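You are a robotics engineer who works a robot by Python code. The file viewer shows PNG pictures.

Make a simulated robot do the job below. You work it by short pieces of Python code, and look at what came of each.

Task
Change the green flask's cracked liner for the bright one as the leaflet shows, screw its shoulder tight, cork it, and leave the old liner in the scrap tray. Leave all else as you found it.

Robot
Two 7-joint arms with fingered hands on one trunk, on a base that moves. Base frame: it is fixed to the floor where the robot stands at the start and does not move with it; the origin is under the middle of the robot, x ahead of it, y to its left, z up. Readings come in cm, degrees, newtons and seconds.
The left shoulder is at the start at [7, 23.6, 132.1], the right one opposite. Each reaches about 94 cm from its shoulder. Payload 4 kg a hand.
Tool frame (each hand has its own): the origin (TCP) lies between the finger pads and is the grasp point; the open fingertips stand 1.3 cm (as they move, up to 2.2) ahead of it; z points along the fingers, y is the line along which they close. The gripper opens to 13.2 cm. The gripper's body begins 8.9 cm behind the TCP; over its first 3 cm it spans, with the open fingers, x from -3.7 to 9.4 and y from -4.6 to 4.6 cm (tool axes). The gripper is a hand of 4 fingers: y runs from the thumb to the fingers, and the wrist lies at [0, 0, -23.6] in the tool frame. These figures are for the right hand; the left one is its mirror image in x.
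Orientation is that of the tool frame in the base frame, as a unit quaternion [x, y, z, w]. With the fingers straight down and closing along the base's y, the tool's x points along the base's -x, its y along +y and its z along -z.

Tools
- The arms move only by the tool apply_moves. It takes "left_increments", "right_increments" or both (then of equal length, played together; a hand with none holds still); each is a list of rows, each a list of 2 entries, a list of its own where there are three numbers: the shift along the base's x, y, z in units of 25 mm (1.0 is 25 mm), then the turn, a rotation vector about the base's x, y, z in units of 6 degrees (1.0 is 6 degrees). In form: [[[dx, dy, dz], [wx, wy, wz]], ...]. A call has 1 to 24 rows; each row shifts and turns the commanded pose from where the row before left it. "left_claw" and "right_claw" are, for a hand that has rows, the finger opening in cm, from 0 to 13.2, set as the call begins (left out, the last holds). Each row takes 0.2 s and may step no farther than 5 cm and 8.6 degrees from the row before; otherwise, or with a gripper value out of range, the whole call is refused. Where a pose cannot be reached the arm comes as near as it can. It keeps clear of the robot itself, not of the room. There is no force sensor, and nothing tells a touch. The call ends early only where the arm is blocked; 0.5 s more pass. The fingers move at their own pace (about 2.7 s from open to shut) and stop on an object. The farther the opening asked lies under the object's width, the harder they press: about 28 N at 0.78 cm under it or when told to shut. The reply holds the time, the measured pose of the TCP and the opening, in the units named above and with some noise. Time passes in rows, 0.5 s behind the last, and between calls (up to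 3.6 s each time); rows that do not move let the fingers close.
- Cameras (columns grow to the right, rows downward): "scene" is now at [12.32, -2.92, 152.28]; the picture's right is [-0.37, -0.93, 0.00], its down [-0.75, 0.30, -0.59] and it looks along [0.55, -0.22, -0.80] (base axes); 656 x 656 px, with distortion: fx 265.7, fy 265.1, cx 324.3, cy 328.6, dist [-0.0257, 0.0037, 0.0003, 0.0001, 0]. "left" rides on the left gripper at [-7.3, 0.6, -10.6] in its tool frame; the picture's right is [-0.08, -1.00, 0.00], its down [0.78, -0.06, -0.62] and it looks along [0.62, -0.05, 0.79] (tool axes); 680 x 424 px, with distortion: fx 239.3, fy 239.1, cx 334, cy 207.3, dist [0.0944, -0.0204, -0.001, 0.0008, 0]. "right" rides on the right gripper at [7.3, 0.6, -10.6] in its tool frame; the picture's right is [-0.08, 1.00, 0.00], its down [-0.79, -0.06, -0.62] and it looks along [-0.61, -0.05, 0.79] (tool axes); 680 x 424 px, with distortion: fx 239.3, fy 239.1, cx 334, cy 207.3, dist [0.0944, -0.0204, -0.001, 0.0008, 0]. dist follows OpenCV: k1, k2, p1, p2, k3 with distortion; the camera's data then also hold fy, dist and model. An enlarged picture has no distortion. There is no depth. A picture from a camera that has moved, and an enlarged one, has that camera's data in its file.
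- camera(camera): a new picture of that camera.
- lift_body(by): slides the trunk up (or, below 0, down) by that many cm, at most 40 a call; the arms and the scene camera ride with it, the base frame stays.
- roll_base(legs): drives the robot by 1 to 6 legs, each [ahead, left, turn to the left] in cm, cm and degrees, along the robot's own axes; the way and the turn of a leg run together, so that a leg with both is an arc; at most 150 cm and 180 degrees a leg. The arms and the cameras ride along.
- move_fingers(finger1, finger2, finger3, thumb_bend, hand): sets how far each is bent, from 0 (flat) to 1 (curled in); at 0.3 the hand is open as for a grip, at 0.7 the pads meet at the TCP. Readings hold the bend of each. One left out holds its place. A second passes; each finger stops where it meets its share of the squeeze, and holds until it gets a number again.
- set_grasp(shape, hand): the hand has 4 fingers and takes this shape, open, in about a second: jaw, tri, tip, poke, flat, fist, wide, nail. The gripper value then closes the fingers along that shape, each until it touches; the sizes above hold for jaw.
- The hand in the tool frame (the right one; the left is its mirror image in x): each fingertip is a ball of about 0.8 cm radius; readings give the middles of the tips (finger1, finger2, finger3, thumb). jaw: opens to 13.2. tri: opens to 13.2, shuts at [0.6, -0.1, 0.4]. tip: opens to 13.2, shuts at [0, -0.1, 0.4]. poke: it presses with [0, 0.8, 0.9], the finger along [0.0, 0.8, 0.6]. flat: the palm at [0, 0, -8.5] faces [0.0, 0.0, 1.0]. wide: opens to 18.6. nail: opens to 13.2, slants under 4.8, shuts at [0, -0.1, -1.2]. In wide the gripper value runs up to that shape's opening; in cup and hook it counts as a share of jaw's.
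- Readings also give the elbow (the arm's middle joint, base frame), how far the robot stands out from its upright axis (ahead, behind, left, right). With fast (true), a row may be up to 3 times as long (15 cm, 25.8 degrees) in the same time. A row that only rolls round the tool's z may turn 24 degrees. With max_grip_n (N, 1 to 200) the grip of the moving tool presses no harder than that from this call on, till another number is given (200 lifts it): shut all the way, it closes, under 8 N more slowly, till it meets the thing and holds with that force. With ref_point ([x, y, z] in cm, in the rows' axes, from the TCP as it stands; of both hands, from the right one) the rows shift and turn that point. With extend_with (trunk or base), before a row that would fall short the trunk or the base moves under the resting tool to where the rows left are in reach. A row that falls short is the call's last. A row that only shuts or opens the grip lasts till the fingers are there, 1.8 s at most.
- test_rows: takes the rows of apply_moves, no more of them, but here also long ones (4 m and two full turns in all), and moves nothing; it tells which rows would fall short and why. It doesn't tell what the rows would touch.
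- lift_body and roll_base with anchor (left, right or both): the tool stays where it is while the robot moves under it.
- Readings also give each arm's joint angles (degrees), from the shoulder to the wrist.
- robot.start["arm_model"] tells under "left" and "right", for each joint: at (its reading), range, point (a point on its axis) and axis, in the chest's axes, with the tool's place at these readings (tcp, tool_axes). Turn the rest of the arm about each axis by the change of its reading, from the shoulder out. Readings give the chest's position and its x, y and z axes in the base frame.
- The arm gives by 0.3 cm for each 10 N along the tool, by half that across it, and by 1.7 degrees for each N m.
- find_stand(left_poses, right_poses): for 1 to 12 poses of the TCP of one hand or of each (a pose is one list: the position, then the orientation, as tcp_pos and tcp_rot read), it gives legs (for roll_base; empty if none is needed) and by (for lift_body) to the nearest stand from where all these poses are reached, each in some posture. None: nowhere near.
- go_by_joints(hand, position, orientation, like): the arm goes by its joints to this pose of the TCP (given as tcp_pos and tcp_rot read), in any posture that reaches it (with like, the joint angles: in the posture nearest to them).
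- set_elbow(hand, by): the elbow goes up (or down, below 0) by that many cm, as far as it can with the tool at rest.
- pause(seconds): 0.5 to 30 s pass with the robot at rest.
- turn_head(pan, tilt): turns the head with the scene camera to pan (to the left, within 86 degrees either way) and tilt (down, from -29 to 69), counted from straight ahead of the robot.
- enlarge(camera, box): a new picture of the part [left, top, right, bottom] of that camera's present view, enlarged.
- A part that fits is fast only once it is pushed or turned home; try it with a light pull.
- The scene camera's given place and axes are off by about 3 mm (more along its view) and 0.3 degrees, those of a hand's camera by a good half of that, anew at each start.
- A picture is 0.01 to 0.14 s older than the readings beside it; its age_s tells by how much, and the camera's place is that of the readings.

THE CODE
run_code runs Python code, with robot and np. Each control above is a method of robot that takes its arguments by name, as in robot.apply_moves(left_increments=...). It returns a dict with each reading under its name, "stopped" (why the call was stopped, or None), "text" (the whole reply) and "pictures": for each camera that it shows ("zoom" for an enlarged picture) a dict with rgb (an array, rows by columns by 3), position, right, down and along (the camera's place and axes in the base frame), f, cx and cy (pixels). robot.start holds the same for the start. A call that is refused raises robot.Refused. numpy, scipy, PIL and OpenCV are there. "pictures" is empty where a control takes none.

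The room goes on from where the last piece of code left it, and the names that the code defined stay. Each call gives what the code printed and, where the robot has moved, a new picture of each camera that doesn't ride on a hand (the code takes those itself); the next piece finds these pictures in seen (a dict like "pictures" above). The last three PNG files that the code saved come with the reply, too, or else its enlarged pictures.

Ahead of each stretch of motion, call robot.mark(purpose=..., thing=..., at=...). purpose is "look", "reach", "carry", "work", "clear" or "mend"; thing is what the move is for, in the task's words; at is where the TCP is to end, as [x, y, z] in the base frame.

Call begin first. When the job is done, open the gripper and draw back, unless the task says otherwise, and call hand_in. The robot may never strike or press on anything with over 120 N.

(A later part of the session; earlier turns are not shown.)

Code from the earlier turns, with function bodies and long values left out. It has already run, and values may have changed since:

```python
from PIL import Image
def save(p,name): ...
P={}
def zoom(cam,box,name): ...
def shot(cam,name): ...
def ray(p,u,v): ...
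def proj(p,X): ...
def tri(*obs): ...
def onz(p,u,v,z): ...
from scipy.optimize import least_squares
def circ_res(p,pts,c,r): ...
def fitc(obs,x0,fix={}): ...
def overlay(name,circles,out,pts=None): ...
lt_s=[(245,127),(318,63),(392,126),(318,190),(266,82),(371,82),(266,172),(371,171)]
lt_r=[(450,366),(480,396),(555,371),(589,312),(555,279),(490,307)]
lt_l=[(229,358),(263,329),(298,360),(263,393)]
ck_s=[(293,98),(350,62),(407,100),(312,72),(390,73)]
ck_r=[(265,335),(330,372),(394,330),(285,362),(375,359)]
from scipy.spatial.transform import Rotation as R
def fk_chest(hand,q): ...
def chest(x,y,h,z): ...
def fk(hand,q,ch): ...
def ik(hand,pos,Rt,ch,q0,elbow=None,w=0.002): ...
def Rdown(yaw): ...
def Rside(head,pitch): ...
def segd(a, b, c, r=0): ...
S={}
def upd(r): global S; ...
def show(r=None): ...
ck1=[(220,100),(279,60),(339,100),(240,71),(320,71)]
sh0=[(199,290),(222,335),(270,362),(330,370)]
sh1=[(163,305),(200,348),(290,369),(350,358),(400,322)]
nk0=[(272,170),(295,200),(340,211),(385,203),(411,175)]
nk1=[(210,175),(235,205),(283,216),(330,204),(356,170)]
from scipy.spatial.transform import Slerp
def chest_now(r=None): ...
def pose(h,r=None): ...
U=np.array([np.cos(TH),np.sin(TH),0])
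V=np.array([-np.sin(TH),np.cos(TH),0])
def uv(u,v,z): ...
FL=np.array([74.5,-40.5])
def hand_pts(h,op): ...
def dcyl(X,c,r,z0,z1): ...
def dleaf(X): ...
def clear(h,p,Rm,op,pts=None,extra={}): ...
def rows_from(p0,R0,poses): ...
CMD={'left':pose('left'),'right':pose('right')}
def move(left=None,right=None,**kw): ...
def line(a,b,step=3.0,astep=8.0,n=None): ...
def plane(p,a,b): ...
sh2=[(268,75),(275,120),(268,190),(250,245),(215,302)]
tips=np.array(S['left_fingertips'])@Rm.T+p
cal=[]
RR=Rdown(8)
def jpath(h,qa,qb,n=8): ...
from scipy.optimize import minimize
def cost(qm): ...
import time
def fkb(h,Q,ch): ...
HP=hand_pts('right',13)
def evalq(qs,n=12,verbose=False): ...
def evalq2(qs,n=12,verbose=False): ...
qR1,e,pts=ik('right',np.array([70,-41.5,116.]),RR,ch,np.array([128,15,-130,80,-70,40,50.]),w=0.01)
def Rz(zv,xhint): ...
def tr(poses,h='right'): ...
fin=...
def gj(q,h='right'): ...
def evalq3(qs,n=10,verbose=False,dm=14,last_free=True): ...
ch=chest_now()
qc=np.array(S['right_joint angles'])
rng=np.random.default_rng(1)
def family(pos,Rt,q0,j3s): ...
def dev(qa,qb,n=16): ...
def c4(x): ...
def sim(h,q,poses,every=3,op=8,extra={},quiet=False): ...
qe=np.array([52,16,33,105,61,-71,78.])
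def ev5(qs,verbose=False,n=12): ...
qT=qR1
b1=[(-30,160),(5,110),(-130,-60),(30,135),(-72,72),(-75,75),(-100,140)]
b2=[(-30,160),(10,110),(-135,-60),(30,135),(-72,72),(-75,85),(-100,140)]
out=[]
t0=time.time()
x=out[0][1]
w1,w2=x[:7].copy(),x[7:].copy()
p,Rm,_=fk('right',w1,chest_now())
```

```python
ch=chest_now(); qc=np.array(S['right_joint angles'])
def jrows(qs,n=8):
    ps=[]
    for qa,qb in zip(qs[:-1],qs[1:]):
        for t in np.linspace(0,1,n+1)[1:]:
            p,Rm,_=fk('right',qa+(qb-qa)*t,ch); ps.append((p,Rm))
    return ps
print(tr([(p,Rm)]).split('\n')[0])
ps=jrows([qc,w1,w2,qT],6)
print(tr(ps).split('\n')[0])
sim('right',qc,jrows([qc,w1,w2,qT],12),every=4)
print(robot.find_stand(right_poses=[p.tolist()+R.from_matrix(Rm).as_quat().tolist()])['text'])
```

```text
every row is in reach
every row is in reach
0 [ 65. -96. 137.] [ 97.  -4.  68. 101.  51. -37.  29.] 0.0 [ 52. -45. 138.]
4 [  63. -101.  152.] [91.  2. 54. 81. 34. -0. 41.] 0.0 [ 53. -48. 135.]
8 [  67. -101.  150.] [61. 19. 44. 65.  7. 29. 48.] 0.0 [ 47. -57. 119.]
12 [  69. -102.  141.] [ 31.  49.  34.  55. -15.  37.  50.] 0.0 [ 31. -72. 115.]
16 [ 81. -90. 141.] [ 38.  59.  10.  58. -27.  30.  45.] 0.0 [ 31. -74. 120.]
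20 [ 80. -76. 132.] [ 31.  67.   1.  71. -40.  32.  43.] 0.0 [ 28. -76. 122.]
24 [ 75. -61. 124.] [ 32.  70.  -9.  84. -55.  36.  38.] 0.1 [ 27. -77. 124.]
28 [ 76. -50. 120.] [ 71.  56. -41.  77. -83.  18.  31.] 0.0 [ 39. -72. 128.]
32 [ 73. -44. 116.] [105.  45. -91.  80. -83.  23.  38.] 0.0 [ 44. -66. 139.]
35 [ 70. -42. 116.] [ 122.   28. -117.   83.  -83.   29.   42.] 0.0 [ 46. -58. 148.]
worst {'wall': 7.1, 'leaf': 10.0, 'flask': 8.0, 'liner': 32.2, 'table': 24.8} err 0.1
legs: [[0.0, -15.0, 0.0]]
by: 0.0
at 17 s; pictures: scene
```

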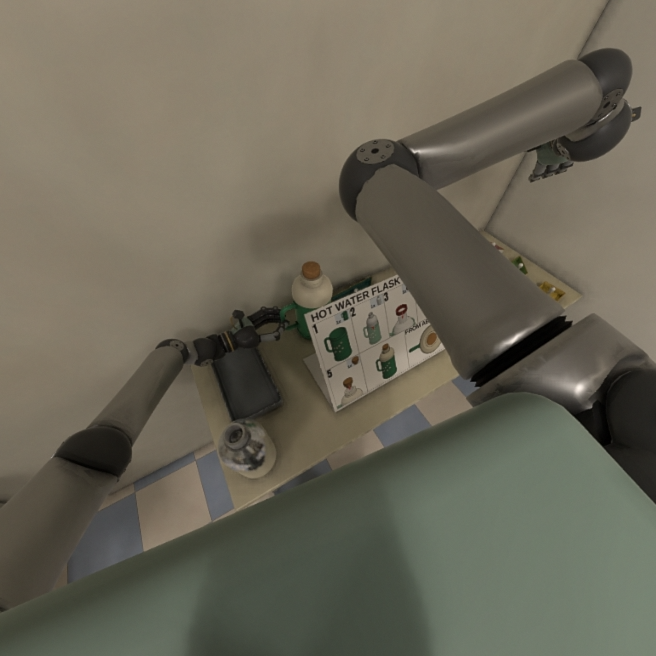

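```python
def minrot(Ra,zv):
    z=np.array(zv,float);z/=np.linalg.norm(z);ax=np.cross(Ra[:,2],z);an=np.arctan2(np.linalg.norm(ax),Ra[:,2]@z)
    return R.from_rotvec(ax/np.linalg.norm(ax)*an).as_matrix()@Ra
def mk(A,zA,B,zB):
    R0=CMD['right'][1]; RA=minrot(R0,zA); RB=minrot(RA,zB); RF=minrot(RB,(0,0,-1))
    roll=R.from_matrix(RF.T@RR).as_rotvec()[2]
    RA=RA@R.from_rotvec([0,0,roll*0.3]).as_matrix(); RB=RB@R.from_rotvec([0,0,roll*0.65]).as_matrix()
    return [(np.array(A,float),RA),(np.array(B,float),RB),fin[0]],np.degrees(roll)
cands=[((66,-100,141),(0.54,-0.26,0.8),(75,-63,125),(0.68,0.73,-0.11)),
((72,-94,136),(0.7,-0.1,0.7),(75,-60,124),(0.68,0.73,-0.11)),
((76,-88,133),(0.8,0.1,0.55),(75,-58,123),(0.6,0.75,-0.2)),
((77,-85,128),(0.85,0.2,0.45),(74,-55,122),(0.55,0.75,-0.3)),
((77,-82,128),(0.9,0.3,0.3),(74,-55,122),(0.5,0.75,-0.4))]
for c in cands:
    wp,roll=mk(*c); path=[];a=CMD['right']
    for b in wp: path+=line(a,b,step=4.8,astep=8.4); a=b
    print(c,round(roll),len(path)); print(tr(wp+fin[1:]).split('\n')[0][:150])
    sim('right',qc,path,every=6)
```

```text
((66, -100, 141), (0.54, -0.26, 0.8), (75, -63, 125), (0.68, 0.73, -0.11)) -157 35
every row is in reach
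0 [ 67. -92. 133.] [ 92. -10.  76. 109.  38. -49.  33.] 0.1 [ 53. -41. 134.]
6 [ 66. -97. 138.] [ 85.   5. 106.  92. -63. -41.  72.] 0.0 [ 52. -50. 128.]
12 [ 68. -94. 138.] [ 53.  34.  82.  46. -83.   4.  59.] 0.1 [ 40. -66. 117.]
18 [ 72. -75. 130.] [ 32.  46.  39.  59. -83.  30.  46.] 0.0 [ 32. -71. 114.]
24 [ 74. -59. 124.] [ 42.  58.   1.  79. -83.  19.  42.] 0.0 [ 33. -74. 121.]
30 [ 72. -49. 119.] [105.  56. -85.  85. -83.  23.  43.] 0.0 [ 40. -71. 138.]
34 [ 70. -42. 116.] [ 122.   28. -117.   83.  -83.   29.   43.] 0.0 [ 46. -58. 148.]
worst {'wall': 10.0, 'leaf': 9.9, 'flask': 8.3, 'liner': 32.0, 'table': 25.4} err 0.09
((72, -94, 136), (0.7, -0.1, 0.7), (75, -60, 124), (0.68, 0.73, -0.11)) -170 34
every row is in reach
0 [ 68. -92. 132.] [ 92. -10.  77. 109.  38. -50.  32.] 0.1 [ 53. -41. 134.]
6 [ 70. -93. 134.] [ 93.   9. 120.  88. -76. -58.  68.] 0.0 [ 52. -52. 133.]
12 [ 73. -88. 134.] [ 48.  33.  72.  48. -83.   5.  66.] 0.0 [ 39. -66. 114.]
18 [ 74. -69. 127.] [ 31.  42.  36.  68. -83.  21.  52.] 0.0 [ 33. -69. 112.]
24 [ 74. -55. 122.] [ 47.  58.  -8.  83. -83.  18.  47.] 0.0 [ 34. -74. 122.]
30 [ 71. -46. 118.] [111.  49. -95.  85. -83.  24.  45.] 0.0 [ 42. -68. 141.]
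33 [ 70. -42. 116.] [ 122.   28. -117.   83.  -83.   29.   43.] 0.0 [ 46. -58. 148.]
worst {'wall': 9.5, 'leaf': 9.6, 'flask': 8.3, 'liner': 32.0, 'table': 24.0} err 0.1
((76, -88, 133), (0.8, 0.1, 0.55), (75, -58, 123), (0.6, 0.75, -0.2)) -178 34
every row is in reach
0 [ 68. -91. 132.] [ 92. -10.  77. 109.  40. -52.  30.] 0.1 [ 53. -41. 134.]
6 [ 73. -89. 133.] [117.  15. 136.  95. -42. -89.  16.] 0.0 [ 49. -55. 145.]
12 [ 76. -83. 131.] [ 102.   23.  131.   69.  -21. -114.  -25.] 0.7 [ 49. -60. 136.]
18 [ 75. -66. 126.] [  87.    2.  100.   72.   -0. -114.  -68.] 8.9 [ 53. -49. 130.]
24 [ 74. -54. 121.] [  66.  -17.   63.   90.   -0. -114.  -84.] 12.0 [ 50. -37. 119.]
30 [ 71. -46. 118.] [  44.  -10.   19.   94.   -0. -114.  -92.] 14.9 [ 44. -39. 109.]
33 [ 70. -42. 116.] [  39.   -2.   -2.   95.   -0. -114.  -95.] 15.8 [ 42. -43. 107.]
worst {'wall': 8.6, 'leaf': 5.4, 'flask': 8.3, 'liner': 16.5, 'table': 18.7} err 15.75
((77, -85, 128), (0.85, 0.2, 0.45), (74, -55, 122), (0.55, 0.75, -0.3)) 175 32
right hand would fall short: row 2, 3, 4, 5, 6, 7 (row 2: joint 6 at its end (1 is at the shoulder); short by 20.5 cm and 56.0 degrees; another postur
0 [ 68. -91. 131.] [ 96.  -5.  75. 106.  56. -52.  25.] 0.0 [ 53. -44. 136.]
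6 [ 73. -87. 129.] [  86.   13.   82.   84.   78. -101.   26.] 0.0 [ 51. -55. 130.]
12 [ 76. -79. 127.] [  87.    9.   98.   81.   37. -114.   73.] 0.2 [ 52. -53. 130.]
18 [ 75. -61. 123.] [  77.  -16.   83.   98.    0. -114.  148.] 7.0 [ 51. -38. 125.]
24 [ 73. -50. 120.] [  40.  -11.   25.  111.   42. -114.  171.] 8.1 [ 42. -39. 108.]
30 [ 70. -43. 117.] [  92.   -4.  -18.    3.   83. -114.  171.] 13.4 [ 53. -41. 136.]
31 [ 70. -42. 116.] [  90.   -4.  -20.    3.   83. -114.  171.] 14.7 [ 53. -41. 135.]
worst {'wall': -1.1, 'leaf': 6.1, 'flask': 8.3, 'liner': 14.0, 'table': 17.4} err 16.86
((77, -82, 128), (0.9, 0.3, 0.3), (74, -55, 122), (0.5, 0.75, -0.4)) 166 32
right hand would fall short: row 2, 3, 4, 5, 6, 7 (row 2: joint 6 at its end (1 is at the shoulder); short by 21.2 cm and 60.0 degrees; another postur
0 [ 68. -90. 131.] [ 96.  -5.  74. 105.  59. -51.  23.] 0.0 [ 53. -44. 137.]
6 [ 73. -85. 129.] [133.  32. 122.  85.  83. -37. -29.] 0.0 [ 40. -65. 150.]
12 [ 76. -77. 127.] [135.  49. 146.  77.  83. -10. -20.] 1.8 [ 35. -72. 145.]
18 [ 75. -60. 123.] [137.  32. 144.  87.  80.  11.  16.] 0.0 [ 39. -64. 151.]
24 [ 73. -50. 120.] [143.   3. 141. 103.  64.  12.  51.] 0.0 [ 41. -48. 158.]
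30 [ 70. -43. 117.] [140. -22. 146.  94.  56.  37. 106.] 0.3 [ 41. -33. 156.]
31 [ 70. -42. 116.] [136. -22. 146.  87.  59.  44. 117.] 0.8 [ 43. -33. 154.]
worst {'wall': 8.9, 'leaf': 9.9, 'flask': 8.3, 'liner': 32.0, 'table': 31.7} err 5.24
at 17 s; pictures: scene
```

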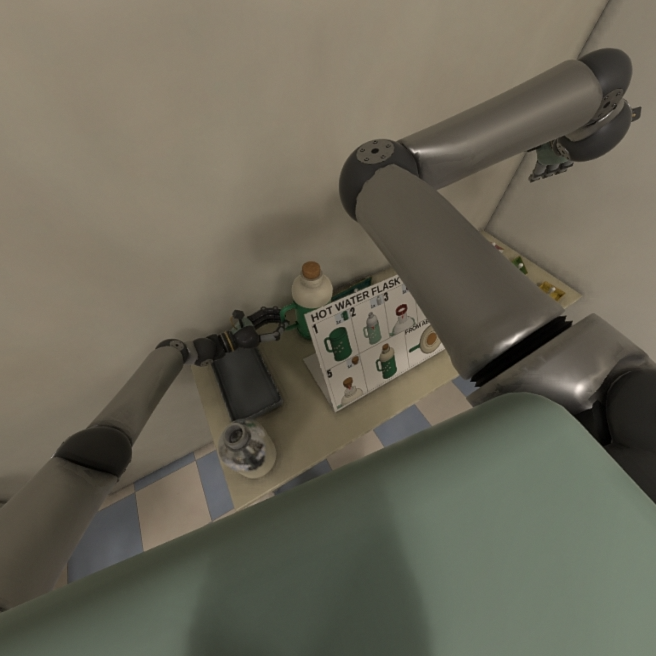

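```python
def resample(start,ps,step=4.5,astep=8.3):
    allp=[start]+ps; s=[0]
    for (pa,Ra),(pb,Rb) in zip(allp[:-1],allp[1:]):
        s.append(s[-1]+max(np.linalg.norm(pb-pa)/step,np.degrees(np.linalg.norm(R.from_matrix(Rb@Ra.T).as_rotvec()))/astep,1e-9))
    n=int(np.ceil(s[-1]-1e-6)); ss=np.linspace(0,s[-1],n+1)[1:]; ss[-1]=s[-1]
    Pp=np.array([a[0] for a in allp]); sl=Slerp(s,R.from_matrix([a[1] for a in allp]))
    return [(np.array([np.interp(t,s,Pp[:,i]) for i in range(3)]),sl(t).as_matrix()) for t in ss]
ps=jrows([qc,w1,w2,qT],30)
# flatten the bulge of the position path a little
Pp=np.array([a[0] for a in ps]); Pp[:,2]=np.minimum(Pp[:,2],142)
from scipy.ndimage import gaussian_filter1d
Pp2=gaussian_filter1d(np.vstack([np.tile(CMD['right'][0],(15,1)),Pp,np.tile(Pp[-1],(15,1))]),4,axis=0)[15:-15]
Pp2[:8]=CMD['right'][0]+(Pp2[8]-CMD['right'][0])*(np.arange(1,9)/9)[:,None]
ps=[(a,b[1]) for a,b in zip(Pp2,ps)]
Rpath=resample(CMD['right'],ps); print(len(Rpath))
sim('right',qc,Rpath,every=4)
print(tr(Rpath[1::3]+fin).split('\n')[0])
ok='every row' in tr(Rpath[:24])
if ok: move(right=Rpath[:24],right_claw=8.0)
```

```text
40
0 [ 66. -94. 135.] [ 93.  -8.  70. 104.  47. -37.  33.] 0.0 [ 53. -42. 135.]
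4 [  63. -100.  142.] [85. -4. 63. 91. 28. -7. 45.] 0.0 [ 53. -45. 130.]
8 [  65. -101.  142.] [68.  4. 58. 76. 12. 21. 49.] 0.0 [ 51. -49. 121.]
12 [  67. -102.  142.] [52. 21. 49. 63. -2. 37. 48.] 0.0 [ 44. -59. 114.]
16 [  68. -102.  141.] [ 36.  40.  41.  58. -13.  38.  46.] 0.0 [ 35. -68. 113.]
20 [ 77. -94. 141.] [ 34.  54.  22.  58. -25.  30.  44.] 0.0 [ 31. -73. 118.]
24 [ 80. -80. 135.] [ 31.  64.   7.  68. -40.  29.  42.] 0.0 [ 29. -76. 121.]
28 [ 76. -65. 126.] [ 29.  69.  -4.  79. -52.  39.  37.] 0.0 [ 27. -77. 123.]
32 [ 76. -52. 120.] [ 67.  58. -35.  77. -82.  19.  30.] 0.0 [ 38. -73. 127.]
36 [ 73. -44. 117.] [105.  46. -90.  80. -83.  23.  38.] 0.0 [ 44. -67. 139.]
39 [ 71. -42. 116.] [ 122.   27. -118.   81.  -83.   30.   41.] 0.0 [ 46. -57. 148.]
worst {'wall': 7.5, 'leaf': 9.0, 'flask': 8.3, 'liner': 31.7, 'table': 24.3} err 0.06
every row is in reach
right err [ 0.17  0.04 -0.11] [ 0.2  0.2 -0.1]
t 22.0 stopped None
left [ 73.01 -30.07  89.63] z [0.171, -0.983, -0.068] y [0.985, 0.171, 0.006] open 0.77 q [41.8, 10.6, -48.6, 42.2, -49.0, 37.4, 98.0] el [42.37, 7.0, 107.43]
right [ 80.99 -83.55 136.96] z [0.917, 0.286, 0.279] y [-0.316, 0.092, 0.944] open 7.95 q [32.1, 61.4, 11.1, 66.5, -36.2, 27.1, 42.8] el [29.31, -75.24, 120.12]
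base [10.87, -20.78, 0.1] chest [11.32, -20.94, 132.2]
at 22 s; pictures: scene
```

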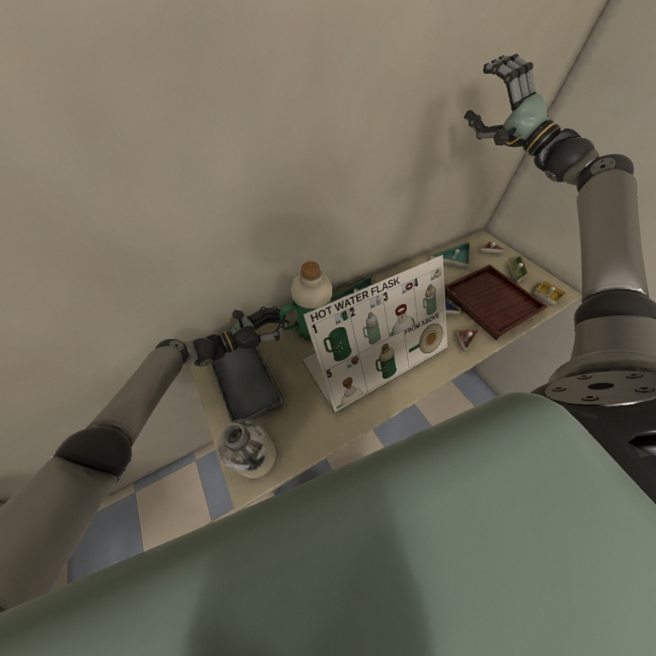

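```python
def tipsw(h):
    p,Rm=pose(h); return np.array(S[h+'_fingertips'])@Rm.T+p
zoom('scene',[450,40,560,150],'s5h'); T5=tipsw('right'); overlay('s5h',[],'o1.png',T5)
zoom('scene',[245,255,345,355],'s5f'); shot('scene','s5')
pA=np.array([74.6,-40.5,112.5])
rest=[(p+(pA-Rpath[-1][0])*((k+1)/16)**2,Rm) for k,(p,Rm) in enumerate(Rpath[24:])]; rest[-1]=(pA,RR)
ch=chest_now(); sim('right',S['right_joint angles'],rest,every=5)
t=tr(rest); print(t)
if 'every row' in t:
    move(right=rest,right_claw=8.0)
    shot('right','r6'); zoom('scene',[255,215,365,325],'s6')
```

```text
0 [ 80. -80. 135.] [ 32.  64.   7.  68. -40.  29.  42.] 0.0 [ 29. -76. 121.]
5 [ 76. -61. 123.] [ 39.  68. -14.  80. -59.  35.  35.] 0.0 [ 29. -76. 123.]
10 [ 77. -46. 116.] [ 86.  50. -63.  73. -83.  18.  31.] 0.1 [ 43. -69. 132.]
15 [ 75. -40. 112.] [ 114.   21. -116.   68.  -83.   27.   36.] 0.0 [ 49. -54. 145.]
worst {'wall': 5.8, 'leaf': 12.0, 'flask': 5.0, 'liner': 33.6, 'table': 28.0} err 0.06
every row is in reach
right fingertips at the last pose, as now bent (base frame): [[71.7, -36.1, 112.0], [74.0, -35.8, 112.0], [76.2, -35.4, 112.0], [75.3, -45.5, 112.1]]
right err [0.04 0.13 0.21] [ 0.2  0.2 -0.2]
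t 25.6 stopped None
left [ 73.06 -29.87  89.64] z [0.171, -0.983, -0.068] y [0.985, 0.171, 0.006] open 0.77 q [41.6, 10.5, -48.2, 42.4, -49.2, 36.9, 97.8] el [42.35, 6.9, 107.5]
right [ 74.64 -40.37 112.71] z [-0.004, 0.004, -1.0] y [-0.136, 0.991, 0.004] open 7.96 q [114.1, 21.9, -113.9, 68.9, -84.9, 25.9, 35.9] el [48.96, -54.68, 144.5]
base [10.87, -20.78, 0.1] chest [11.34, -20.71, 132.14]
at 26 s; pictures: scene, s5.png, r6.png, s6.png
```

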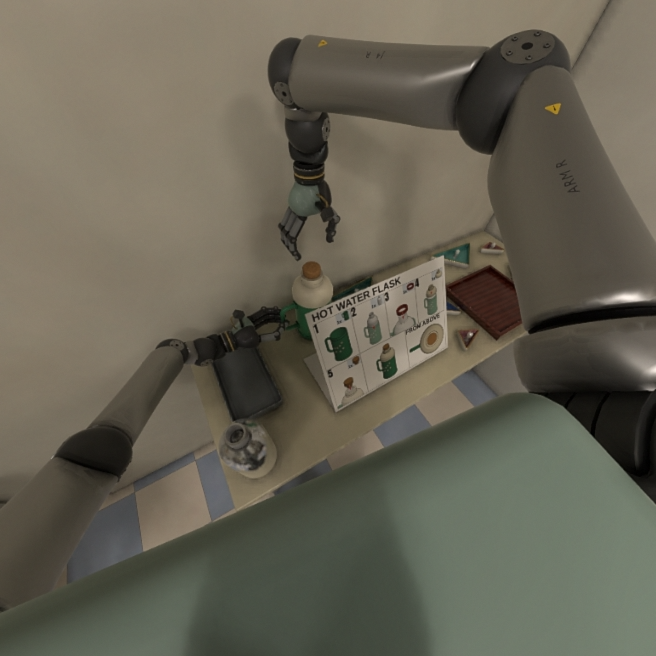

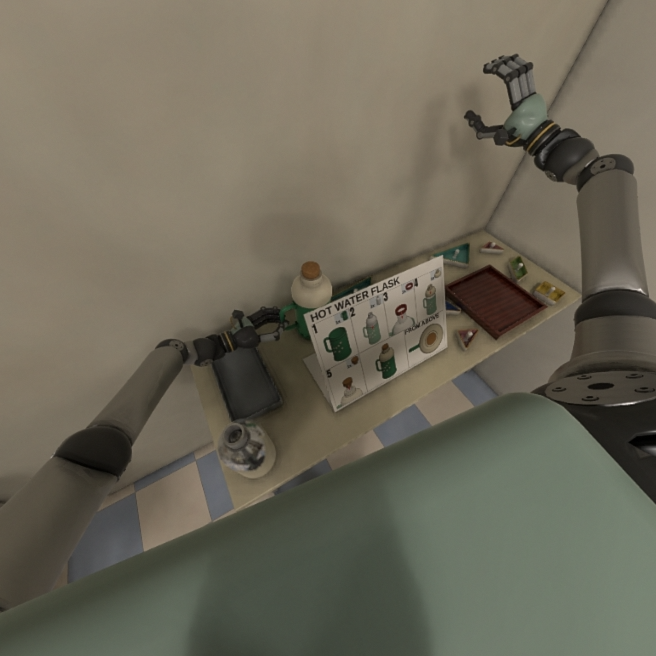

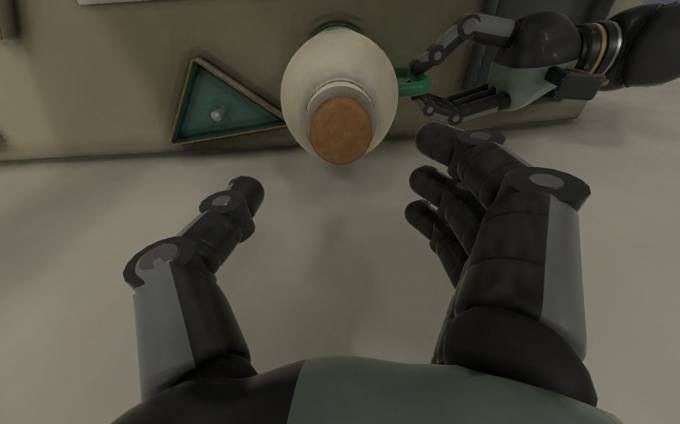

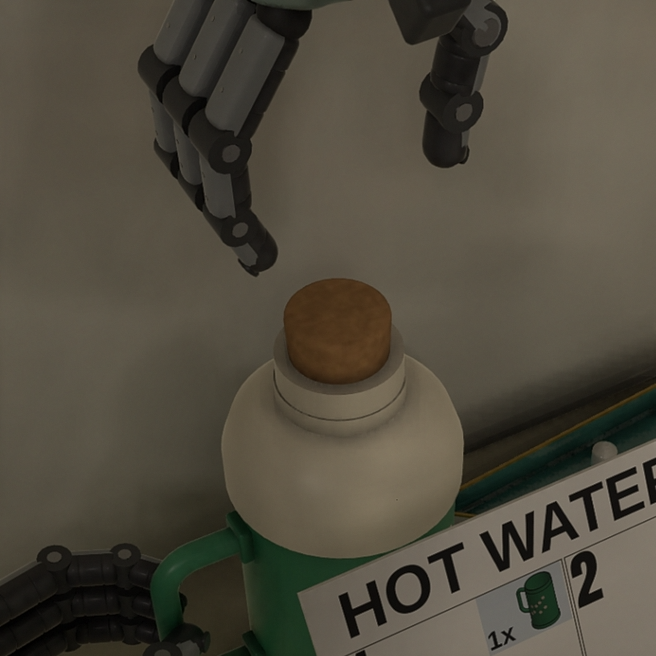

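```python
T6=tipsw('right'); T6L=tipsw('left'); S6=S
zoom('right',[220,15,460,175],'r6z'); zoom('right',[200,100,500,260],'r6t')
overlay('s6',[],'o1.png',T6); overlay('r6t',[],'o2.png',T6); overlay('r6z',[(74.6,-40.5,106,2.36)],'o3.png',T6L)
print(proj('s6',T6),proj('r6t',T6),proj('r6z',T6L))
```

```text
[[251.52 270.48]
 [223.95 238.12]
 [200.87 206.94]
 [436.97 164.39]] [[525.68 122.61]
 [515.19 217.07]
 [496.36 294.07]
 [ 96.61 244.62]] [[551.75 208.08]
 [540.62 195.52]
 [533.9  187.59]
 [550.15 138.12]]
at 26 s; pictures: o1.png, o2.png, o3.png
```

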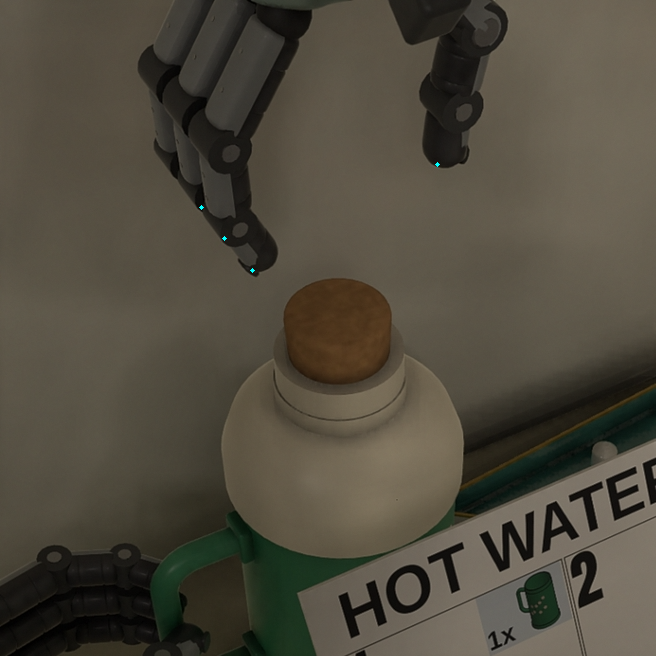

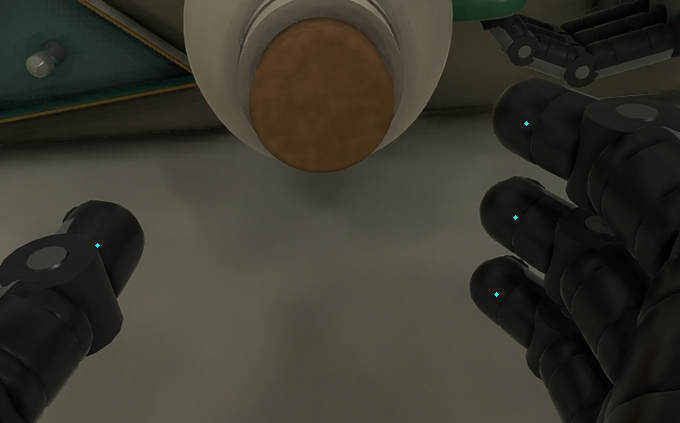

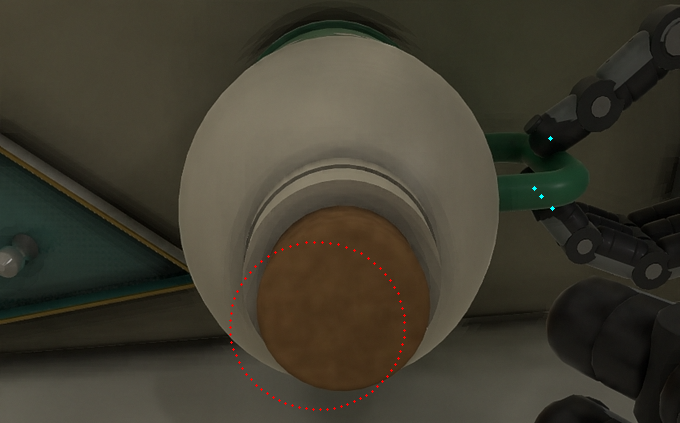

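```python
overlay('s5h',[],'o1.png',T5); print(proj('s5h',T5))
Image.fromarray(P['s6']['rgb'][100:440,180:520]).resize((1020,1020),Image.LANCZOS).save('o2.png')
Image.fromarray(P['r6z']['rgb'][130:410,210:490]).resize((980,980),Image.LANCZOS).save('o3.png')
```

```text
[[197.73 199.11]
 [243.04 173.08]
 [283.1  150.79]
 [ 94.22 467.17]]
at 26 s; pictures: o1.png, o2.png, o3.png
```

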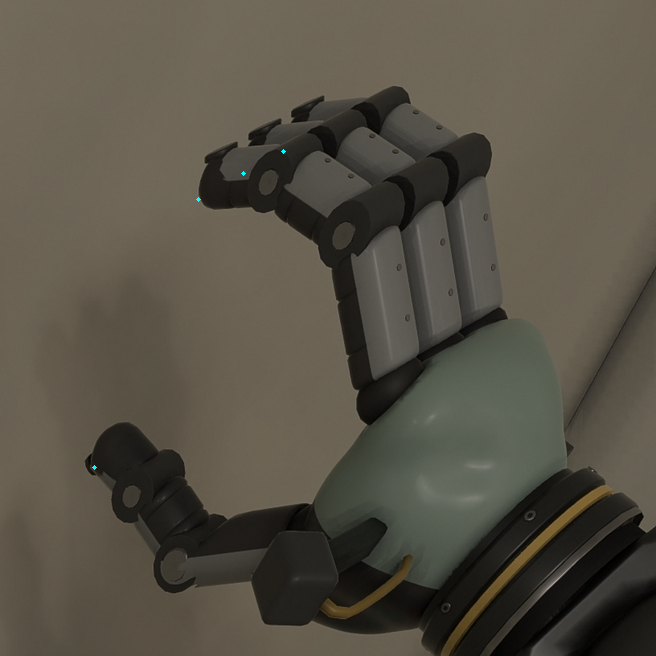

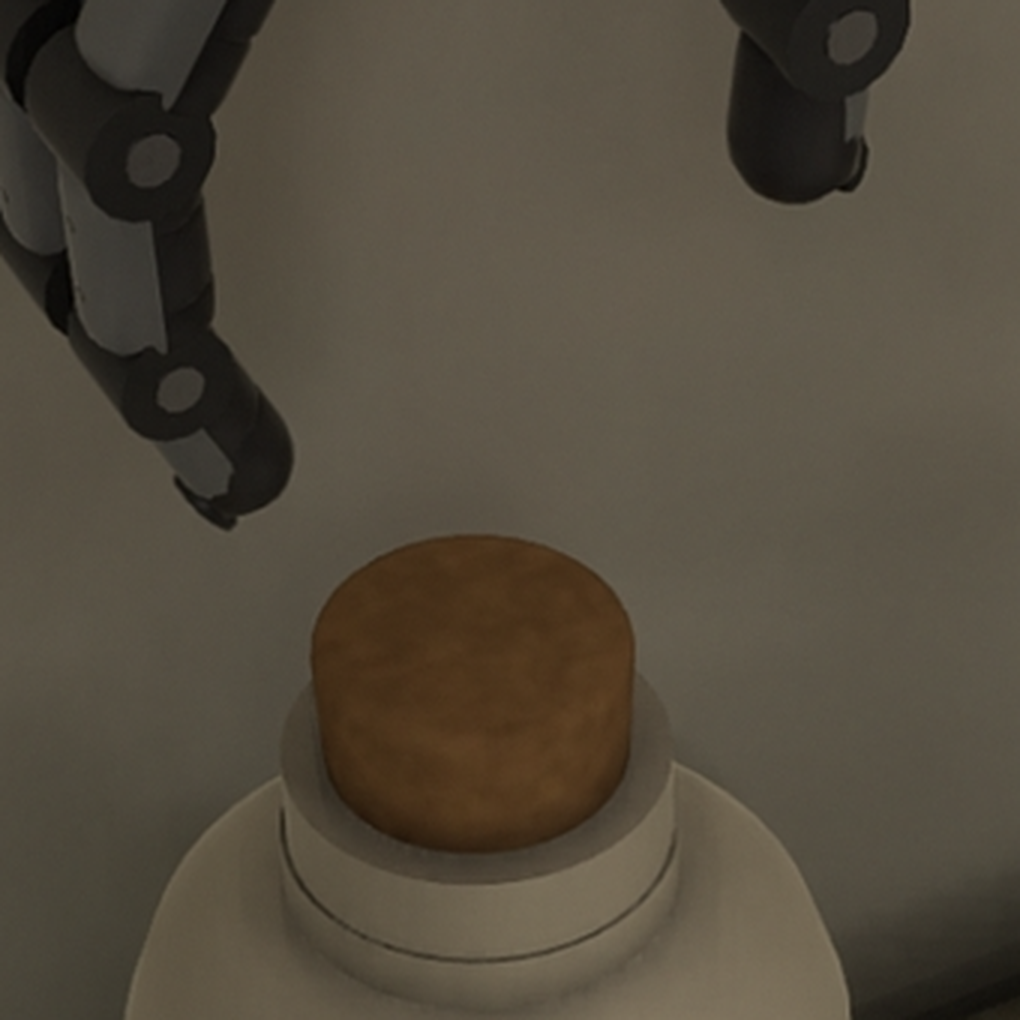

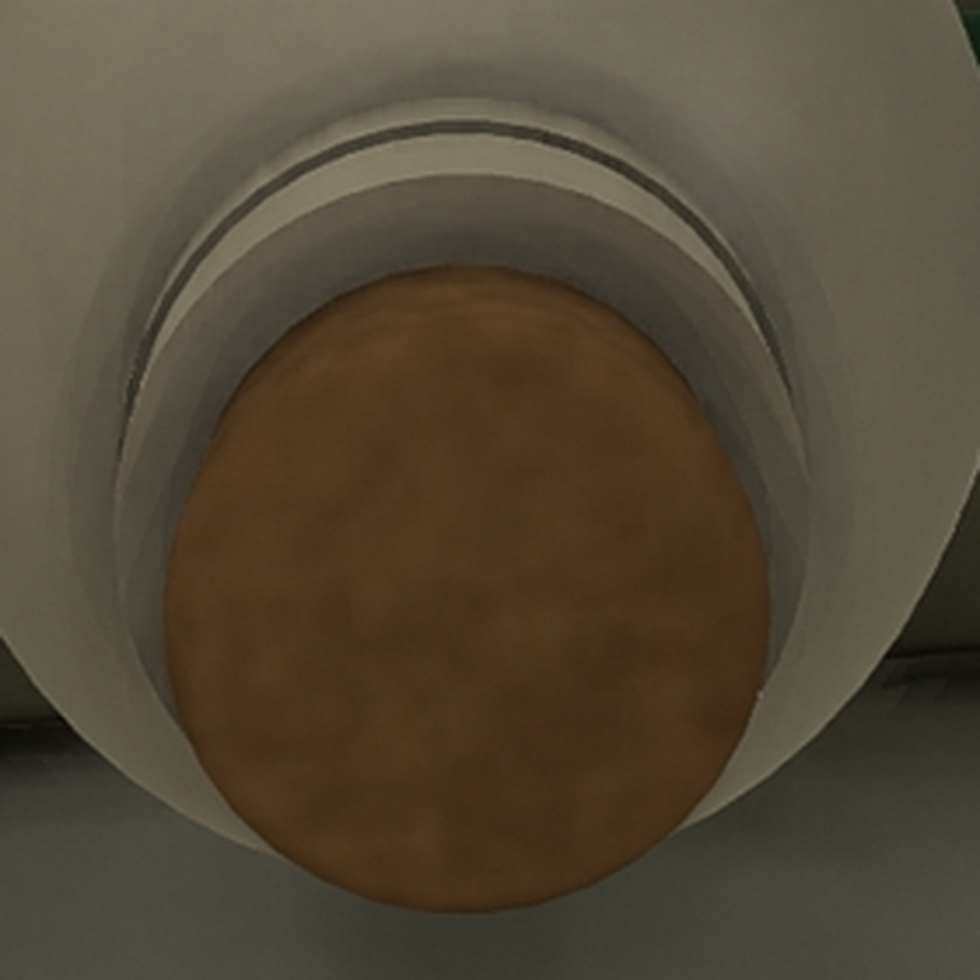

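```python
def cv(pts,x0,y0,k): return [((u+0.5)/k-0.5+x0,(v+0.5)/k-0.5+y0) for u,v in pts]
cal=[c for c in cal if c[0]=='s3']
cal+=[('s5h',T5[0],(224,184)),('s5h',T5[3],(120,450)),('s6',T6[0],cv([(234,456)],180,100,3)[0]),('s6',T6[3],cv([(791,140)],180,100,3)[0])]
cal+=[('r6t',T6[0],(537,124)),('r6t',T6[1],(519,215)),('r6t',T6[2],(504,289)),('r6t',T6[3],(104,241))]
cal+=[('l3z',tips[0],(214,218)),('l3z',tips[1],(220,289)),('l3z',tips[2],(226,345)),('l3z',tips[3],(437,302))]
circles={
'cork':[('s0f',ck_s),('s1f',ck1),('r0f',ck_r),('s6',cv([(312,655),(350,578),(474,534),(600,582),(635,655)],180,100,3)),('r6z',cv([(165,620),(225,815),(465,913),(700,805),(770,620)],210,130,3.5))],
'necktop':[('s6',cv([(280,750),(340,845),(475,884),(615,842),(673,750)],180,100,3)),('r6z',cv([(115,530),(200,300),(470,175),(720,290),(810,520)],210,130,3.5))],
'seam':[('s0f',nk0),('s1f',nk1),('s6',cv([(284,840),(350,927),(475,960),(610,925),(675,845)],180,100,3)),('r6z',cv([(150,345),(270,190),(470,126),(670,195),(785,365)],210,130,3.5))],
'rim':[('s0f',sh0),('s1f',sh1),('l2z',sh2),('l3',[(262,21),(300,32),(350,38),(400,39),(433,35)])],
'foot':[('s0f',[(183,550),(215,590),(290,615),(360,603),(400,570)])],
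'ltop':[('s0l',lt_s),('r0l',lt_r),('l0z',lt_l)]}
points={'TL':[('s0f',366,343),('s1f',231,410),('l2',260,33),('r0f',584,63)],'foot':[('s0z',371,328),('s1g',42,425),('l2',463,181)],
'BL':[('s0z',475,453),('s1g',146,596),('l2',566,2),('l0z',503,231),('r0z',255,140)],'corner':[('l0z',133,347),('r0z',490,22)]}
def corr(p,o):
    q=dict(p); M=np.stack([p['right'],p['down'],p['along']],1); u_,_,vt=np.linalg.svd(M); M=u_@vt
    q['position']=np.array(p['position'])+M@o[:3]; M2=M@R.from_rotvec(np.radians(o[3:])).as_matrix()
    q['right'],q['down'],q['along']=M2.T; return q
cams='slr'; names=sorted({c[0] for c in cal}|{n for v in circles.values() for n,_ in v}|{o[0] for v in points.values() for o in v})
grp=sorted({n[:2] for n in names})
def unpack(x):
    off={c:x[6*i:6*i+6] for i,c in enumerate(cams)}; k=18
    g={n:x[k+3*i:k+3*i+3] for i,n in enumerate(grp)}; k+=3*len(grp)
    Q={}
    for n in names:
        Q[n]=corr(P[n],off[n[0]]); Q[n]['position']=Q[n]['position']+g[n[:2]]
    ax=x[k:k+2];k+=2; C={}
    for n in circles:
        if n=='ltop': C[n]=x[k:k+4];k+=4
        else: C[n]=np.r_[ax,x[k:k+2]];k+=2
    Pt={n:x[k+3*i:k+3*i+3] for i,n in enumerate(points)}
    return off,g,Q,C,Pt
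def rayd(p,u,v,X):
    o,d=ray(p,u,v); w=X-o; return w-d*(w@d)
def resid(x):
    off,g,Q,C,Pt=unpack(x); r=[]
    r+=list(off['s']/np.array([.3,.3,.5,.35,.35,.35]))+list(off['l']/0.18)+list(off['r']/0.18)
    for n in g: r+=list(g[n]/0.12)
    for n,X,(u,v) in cal: r+=list(rayd(Q[n],u,v,X)/(0.12 if n[0]=='s' else 0.08))
    for n,obs in circles.items():
        for pn,pts in obs:
            for (u,v) in pts:
                o,d=ray(Q[pn],u,v); c=C[n]; X=o+d*(c[2]-o[2])/d[2]; w=X[:2]-c[:2]; rr=np.linalg.norm(w); w=w/rr
                sc=1/np.sqrt(1+((w@d[:2])/d[2])**2); r.append((rr-c[3])*sc/0.07)
    for n,obs in points.items():
        for pn,u,v in obs: r+=list(rayd(Q[pn],u,v,Pt[n])/0.15)
    r.append((C['foot'][2]-Pt['corner'][2]-0.2)/0.3)
    return np.array(r)
x0=np.r_[np.zeros(18+3*len(grp)),74.4,-40.2,106,2.36,104,2.9,103,3,96,5.7,80.3,6,41,-13,102.3,2,59.5,-33.4,107,63.7,-32.7,80.5,44.6,-35.2,80.7,31.8,-5.8,80]
sB=least_squares(resid,x0,loss='soft_l1'); OFF,g,Q,C,Pt=unpack(sB.x)
print(np.sqrt(np.mean(sB.fun**2)));print(OFF);print(g);print(C);print(Pt)
```

```text
0.5008001447771959
{'s': array([-0.01,  0.21,  0.29, -0.36, -0.14, -0.42]), 'l': array([-0.01, -0.06, -0.27,  0.04,  0.03,  0.  ]), 'r': array([-0.08,  0.05,  0.06, -0.07, -0.01, -0.16])}
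{'l0': array([-0.02,  0.03,  0.01]), 'l2': array([-0.06,  0.09, -0.  ]), 'l3': array([ 0.03, -0.03,  0.02]), 'r0': array([ 0.03,  0.04, -0.06]), 'r6': array([ 0.01, -0.09,  0.05]), 's0': array([-0.01,  0.01, -0.01]), 's1': array([-0.  ,  0.02, -0.08]), 's3': array([-0.05, -0.02, -0.05]), 's5': array([0.1 , 0.07, 0.13]), 's6': array([-0.02, -0.07,  0.  ])}
{'cork': array([ 74.3 , -40.  , 105.74,   2.35]), 'necktop': array([ 74.3 , -40.  , 103.76,   2.92]), 'seam': array([ 74.3 , -40.  , 102.28,   3.01]), 'rim': array([ 74.3 , -40.  ,  96.  ,   5.77]), 'foot': array([ 74.3 , -40.  ,  80.49,   5.94]), 'ltop': array([ 41.07, -13.07, 102.1 ,   1.98])}
{'TL': array([ 59.33, -33.02, 106.49]), 'foot': array([ 63.25, -32.39,  80.38]), 'BL': array([ 44.58, -35.27,  80.49]), 'corner': array([31.92, -5.82, 79.93])}
at 26 s; pictures: none, as the robot has not moved
```

```python
def zoom(cam,box,name):
    r=robot.enlarge(camera=cam,box=box); p=corr(r['pictures']['zoom'],OFF[cam[0]]); P[name]=p; save(p,name+'.png'); return p
def shot(cam,name):
    r=robot.camera(camera=cam); p=corr(r['pictures'][cam],OFF[cam[0]]); P[name]=p; save(p,name+'.png'); return p
def gripfit(h='right',r0=3.0,idx=(0,1,2,3)):
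    T=np.array(S[h+'_fingertips']); f=lambda x:np.hypot(T[list(idx),0]-x[0],T[list(idx),1]-x[1])-x[2]
    s=least_squares(f,[0,0,r0]); p,Rm=pose(h); c=np.array([s.x[0],s.x[1],T[:,2].mean()])
    print('tips',T.tolist(),'centre(tool)',c.round(2),'r',round(s.x[2]-0.8,2),'res',s.fun.round(2),'world',(Rm@c+p).round(2)); return c
FL=np.array([74.3,-40.0]); ZT=80.05
pc=np.array([74.3,-40.05,105.25])
a=CMD['right']; path=line(a,(pc+np.array([0,0,2.5]),RR),step=2.5)+line((pc+np.array([0,0,2.5]),RR),(pc,RR),step=1.25)
move(right=path,right_claw=7.0)
robot.mark(purpose='work',thing='cork (pull it out)',at=[74.3,-40.0,111])
move(right=[CMD['right']],right_claw=0.0)
gripfit(); zoom('scene',[265,225,365,325],'s7'); shot('right','r7')
```

```text
right err [0.03 0.16 0.17] [ 0.2  0.2 -0.1]
t 26.9 stopped None
left [ 73.04 -29.86  89.64] z [0.171, -0.983, -0.068] y [0.985, 0.171, 0.006] open 0.76 q [41.5, 10.6, -48.1, 42.6, -49.3, 36.9, 97.8] el [42.18, 6.85, 107.63]
right [ 74.33 -39.89 105.42] z [-0.004, 0.004, -1.0] y [-0.138, 0.99, 0.004] open 6.88 q [111.5, 21.9, -121.9, 74.7, -72.3, 25.4, 43.5] el [49.26, -54.87, 142.7]
base [10.88, -20.78, 0.1] chest [11.46, -20.8, 132.01]
right err [0.24 0.01 0.12] [ 0.2  0.2 -0.1]
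t 29.3 stopped None
left [ 73.04 -29.87  89.65] z [0.171, -0.983, -0.068] y [0.985, 0.171, 0.006] open 0.75 q [41.6, 10.5, -48.1, 42.5, -49.3, 36.9, 97.8] el [42.18, 6.85, 107.63]
right [ 74.54 -40.04 105.37] z [-0.004, 0.004, -1.0] y [-0.138, 0.99, 0.004] open 3.41 q [111.3, 22.0, -122.0, 74.4, -72.2, 25.4, 43.2] el [49.26, -54.87, 142.7]
base [10.87, -20.78, 0.1] chest [11.45, -20.79, 132.01]
tips [[2.18, 1.86, 0.51], [-0.01, 2.87, 0.48], [-2.28, 1.64, 0.52], [0.07, -3.0, 0.36]] centre(tool) [ 0.04 -0.08  0.47] r 2.11 res [-0.02  0.04 -0.02  0.01] world [ 74.51 -40.12 104.9 ]
at 29 s; pictures: scene, s7.png, r7.png
```

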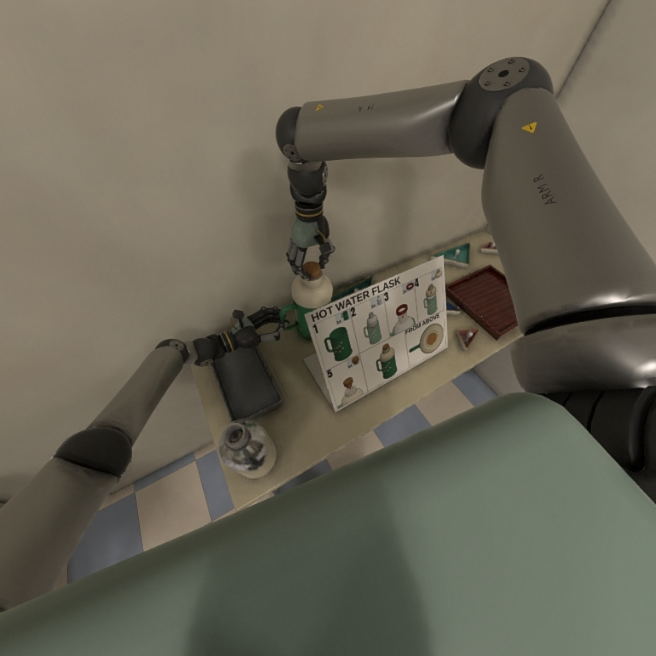

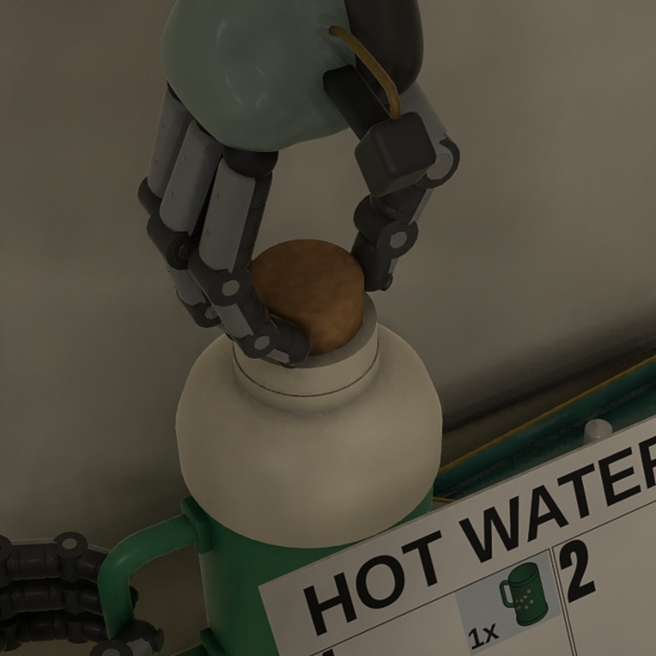

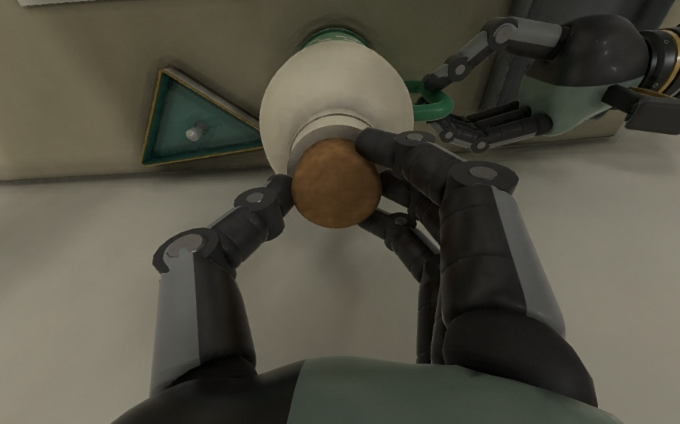

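```python
Z=np.array([0,0,1.])
path=[(pc+Z*dz,Rdown(8-a)) for dz,a in [(0.25,2),(0.5,4),(0.8,6),(1.2,8),(1.7,8),(2.3,8)]]
move(right=path)
gripfit(); zoom('scene',[265,235,365,335],'s8'); shot('left','l8')
```

```text
right err [ 0.04 -0.04  0.13] [ 0.2  0.1 -0.1]
t 31.0 stopped None
left [ 73.04 -29.87  89.64] z [0.171, -0.983, -0.068] y [0.985, 0.171, 0.006] open 0.75 q [41.5, 10.6, -48.1, 42.5, -49.3, 36.9, 97.8] el [42.18, 6.85, 107.63]
right [ 74.34 -40.09 107.68] z [-0.002, 0.004, -1.0] y [0.002, 1.0, 0.004] open 3.4 q [112.6, 22.3, -119.8, 74.1, -75.4, 25.7, 50.0] el [49.33, -54.88, 143.43]
base [10.87, -20.78, 0.1] chest [11.45, -20.79, 132.01]
tips [[2.18, 1.86, 0.51], [-0.01, 2.87, 0.48], [-2.28, 1.64, 0.52], [0.07, -3.0, 0.36]] centre(tool) [ 0.04 -0.08  0.47] r 2.11 res [-0.02  0.04 -0.02  0.01] world [ 74.3  -40.17 107.21]
at 31 s; pictures: scene, s8.png, l8.png
```

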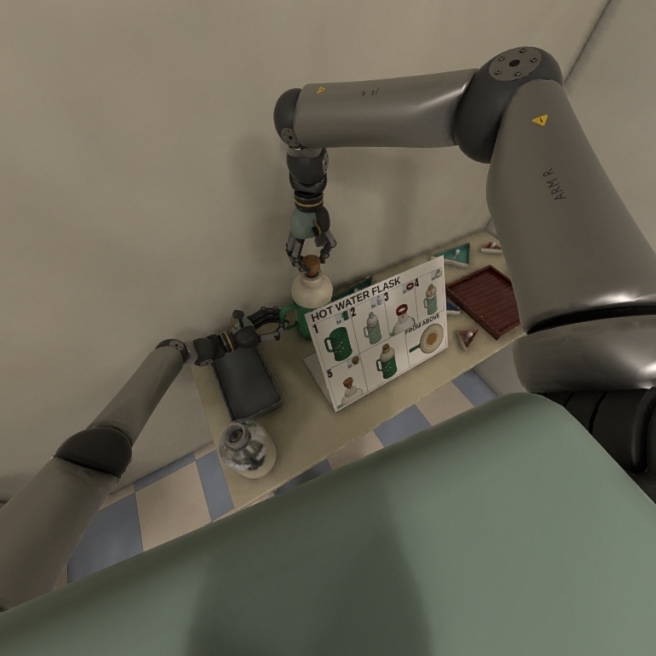

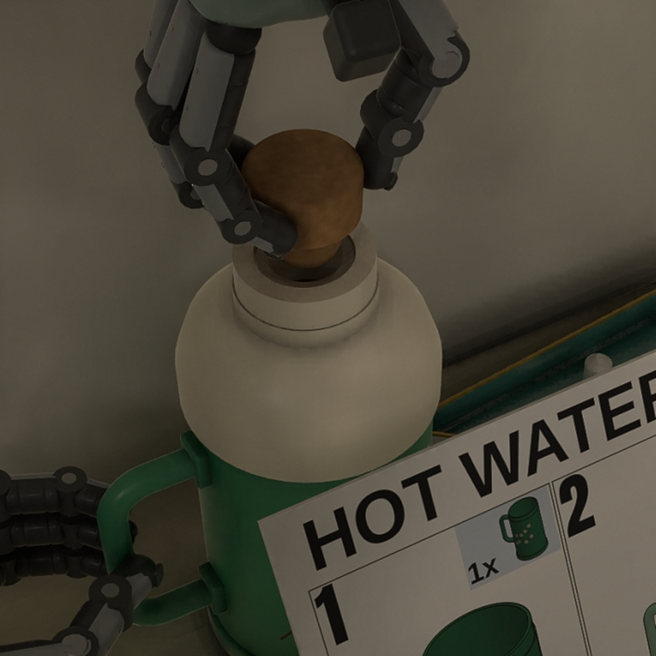

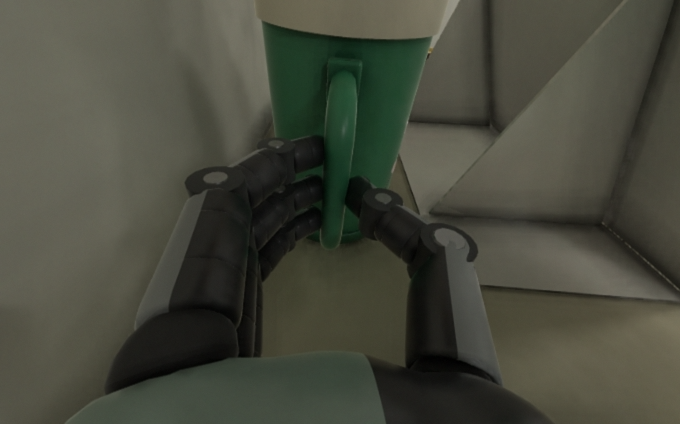

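```python
for n in ('s0','s0z','s0g','s1g','s5','s5f','r0','r1','l0','r0g'): P[n]=corr(P[n],OFF[n[0]])
def tuv(X): return np.array([X@U,X@V,X[2]]).round(2)
for nm,(n,u,v) in dict(BL=('s1g',146,596),BR=('s1g',511,384),edge1=('s1g',270,645),edge2=('s1g',620,428),edge3=('r1',300,67),edge4=('r1',500,14),BLr=('r1',503,48),BRr=('r1',290,105)).items(): print(nm,tuv(onz(n,u,v,80.2)))
for nm,(u,v) in dict(t1=(106,292),t2=(213,254),t3=(331,420),t4=(205,484)).items(): print(nm,tuv(onz('s0z',u,v,82.5)))
pc2=pose('right')[0]
zoom('scene',[290,245,335,290],'s8c')
overlay('s8c',[(74.3,-40.05,108.05,2.35),(74.3,-40.05,104.4,1.5),(74.3,-40.05,103.76,2.92)],'o1.png')
```

```text
BL [ 39.25 -41.18  80.2 ]
BR [ 39.72 -83.2   80.2 ]
edge1 [ 30.88 -47.92  80.2 ]
edge2 [ 31.01 -88.65  80.2 ]
edge3 [ 33.56 -78.66  80.2 ]
edge4 [ 34.08 -42.5   80.2 ]
BLr [ 39.37 -40.85  80.2 ]
BRr [ 39.78 -82.91  80.2 ]
t1 [ 75.83 -16.66  82.5 ]
t2 [ 75.25 -29.76  82.5 ]
t3 [ 48.74 -29.91  82.5 ]
t4 [ 48.43 -15.75  82.5 ]
at 31 s; pictures: s8c.png, o1.png
```

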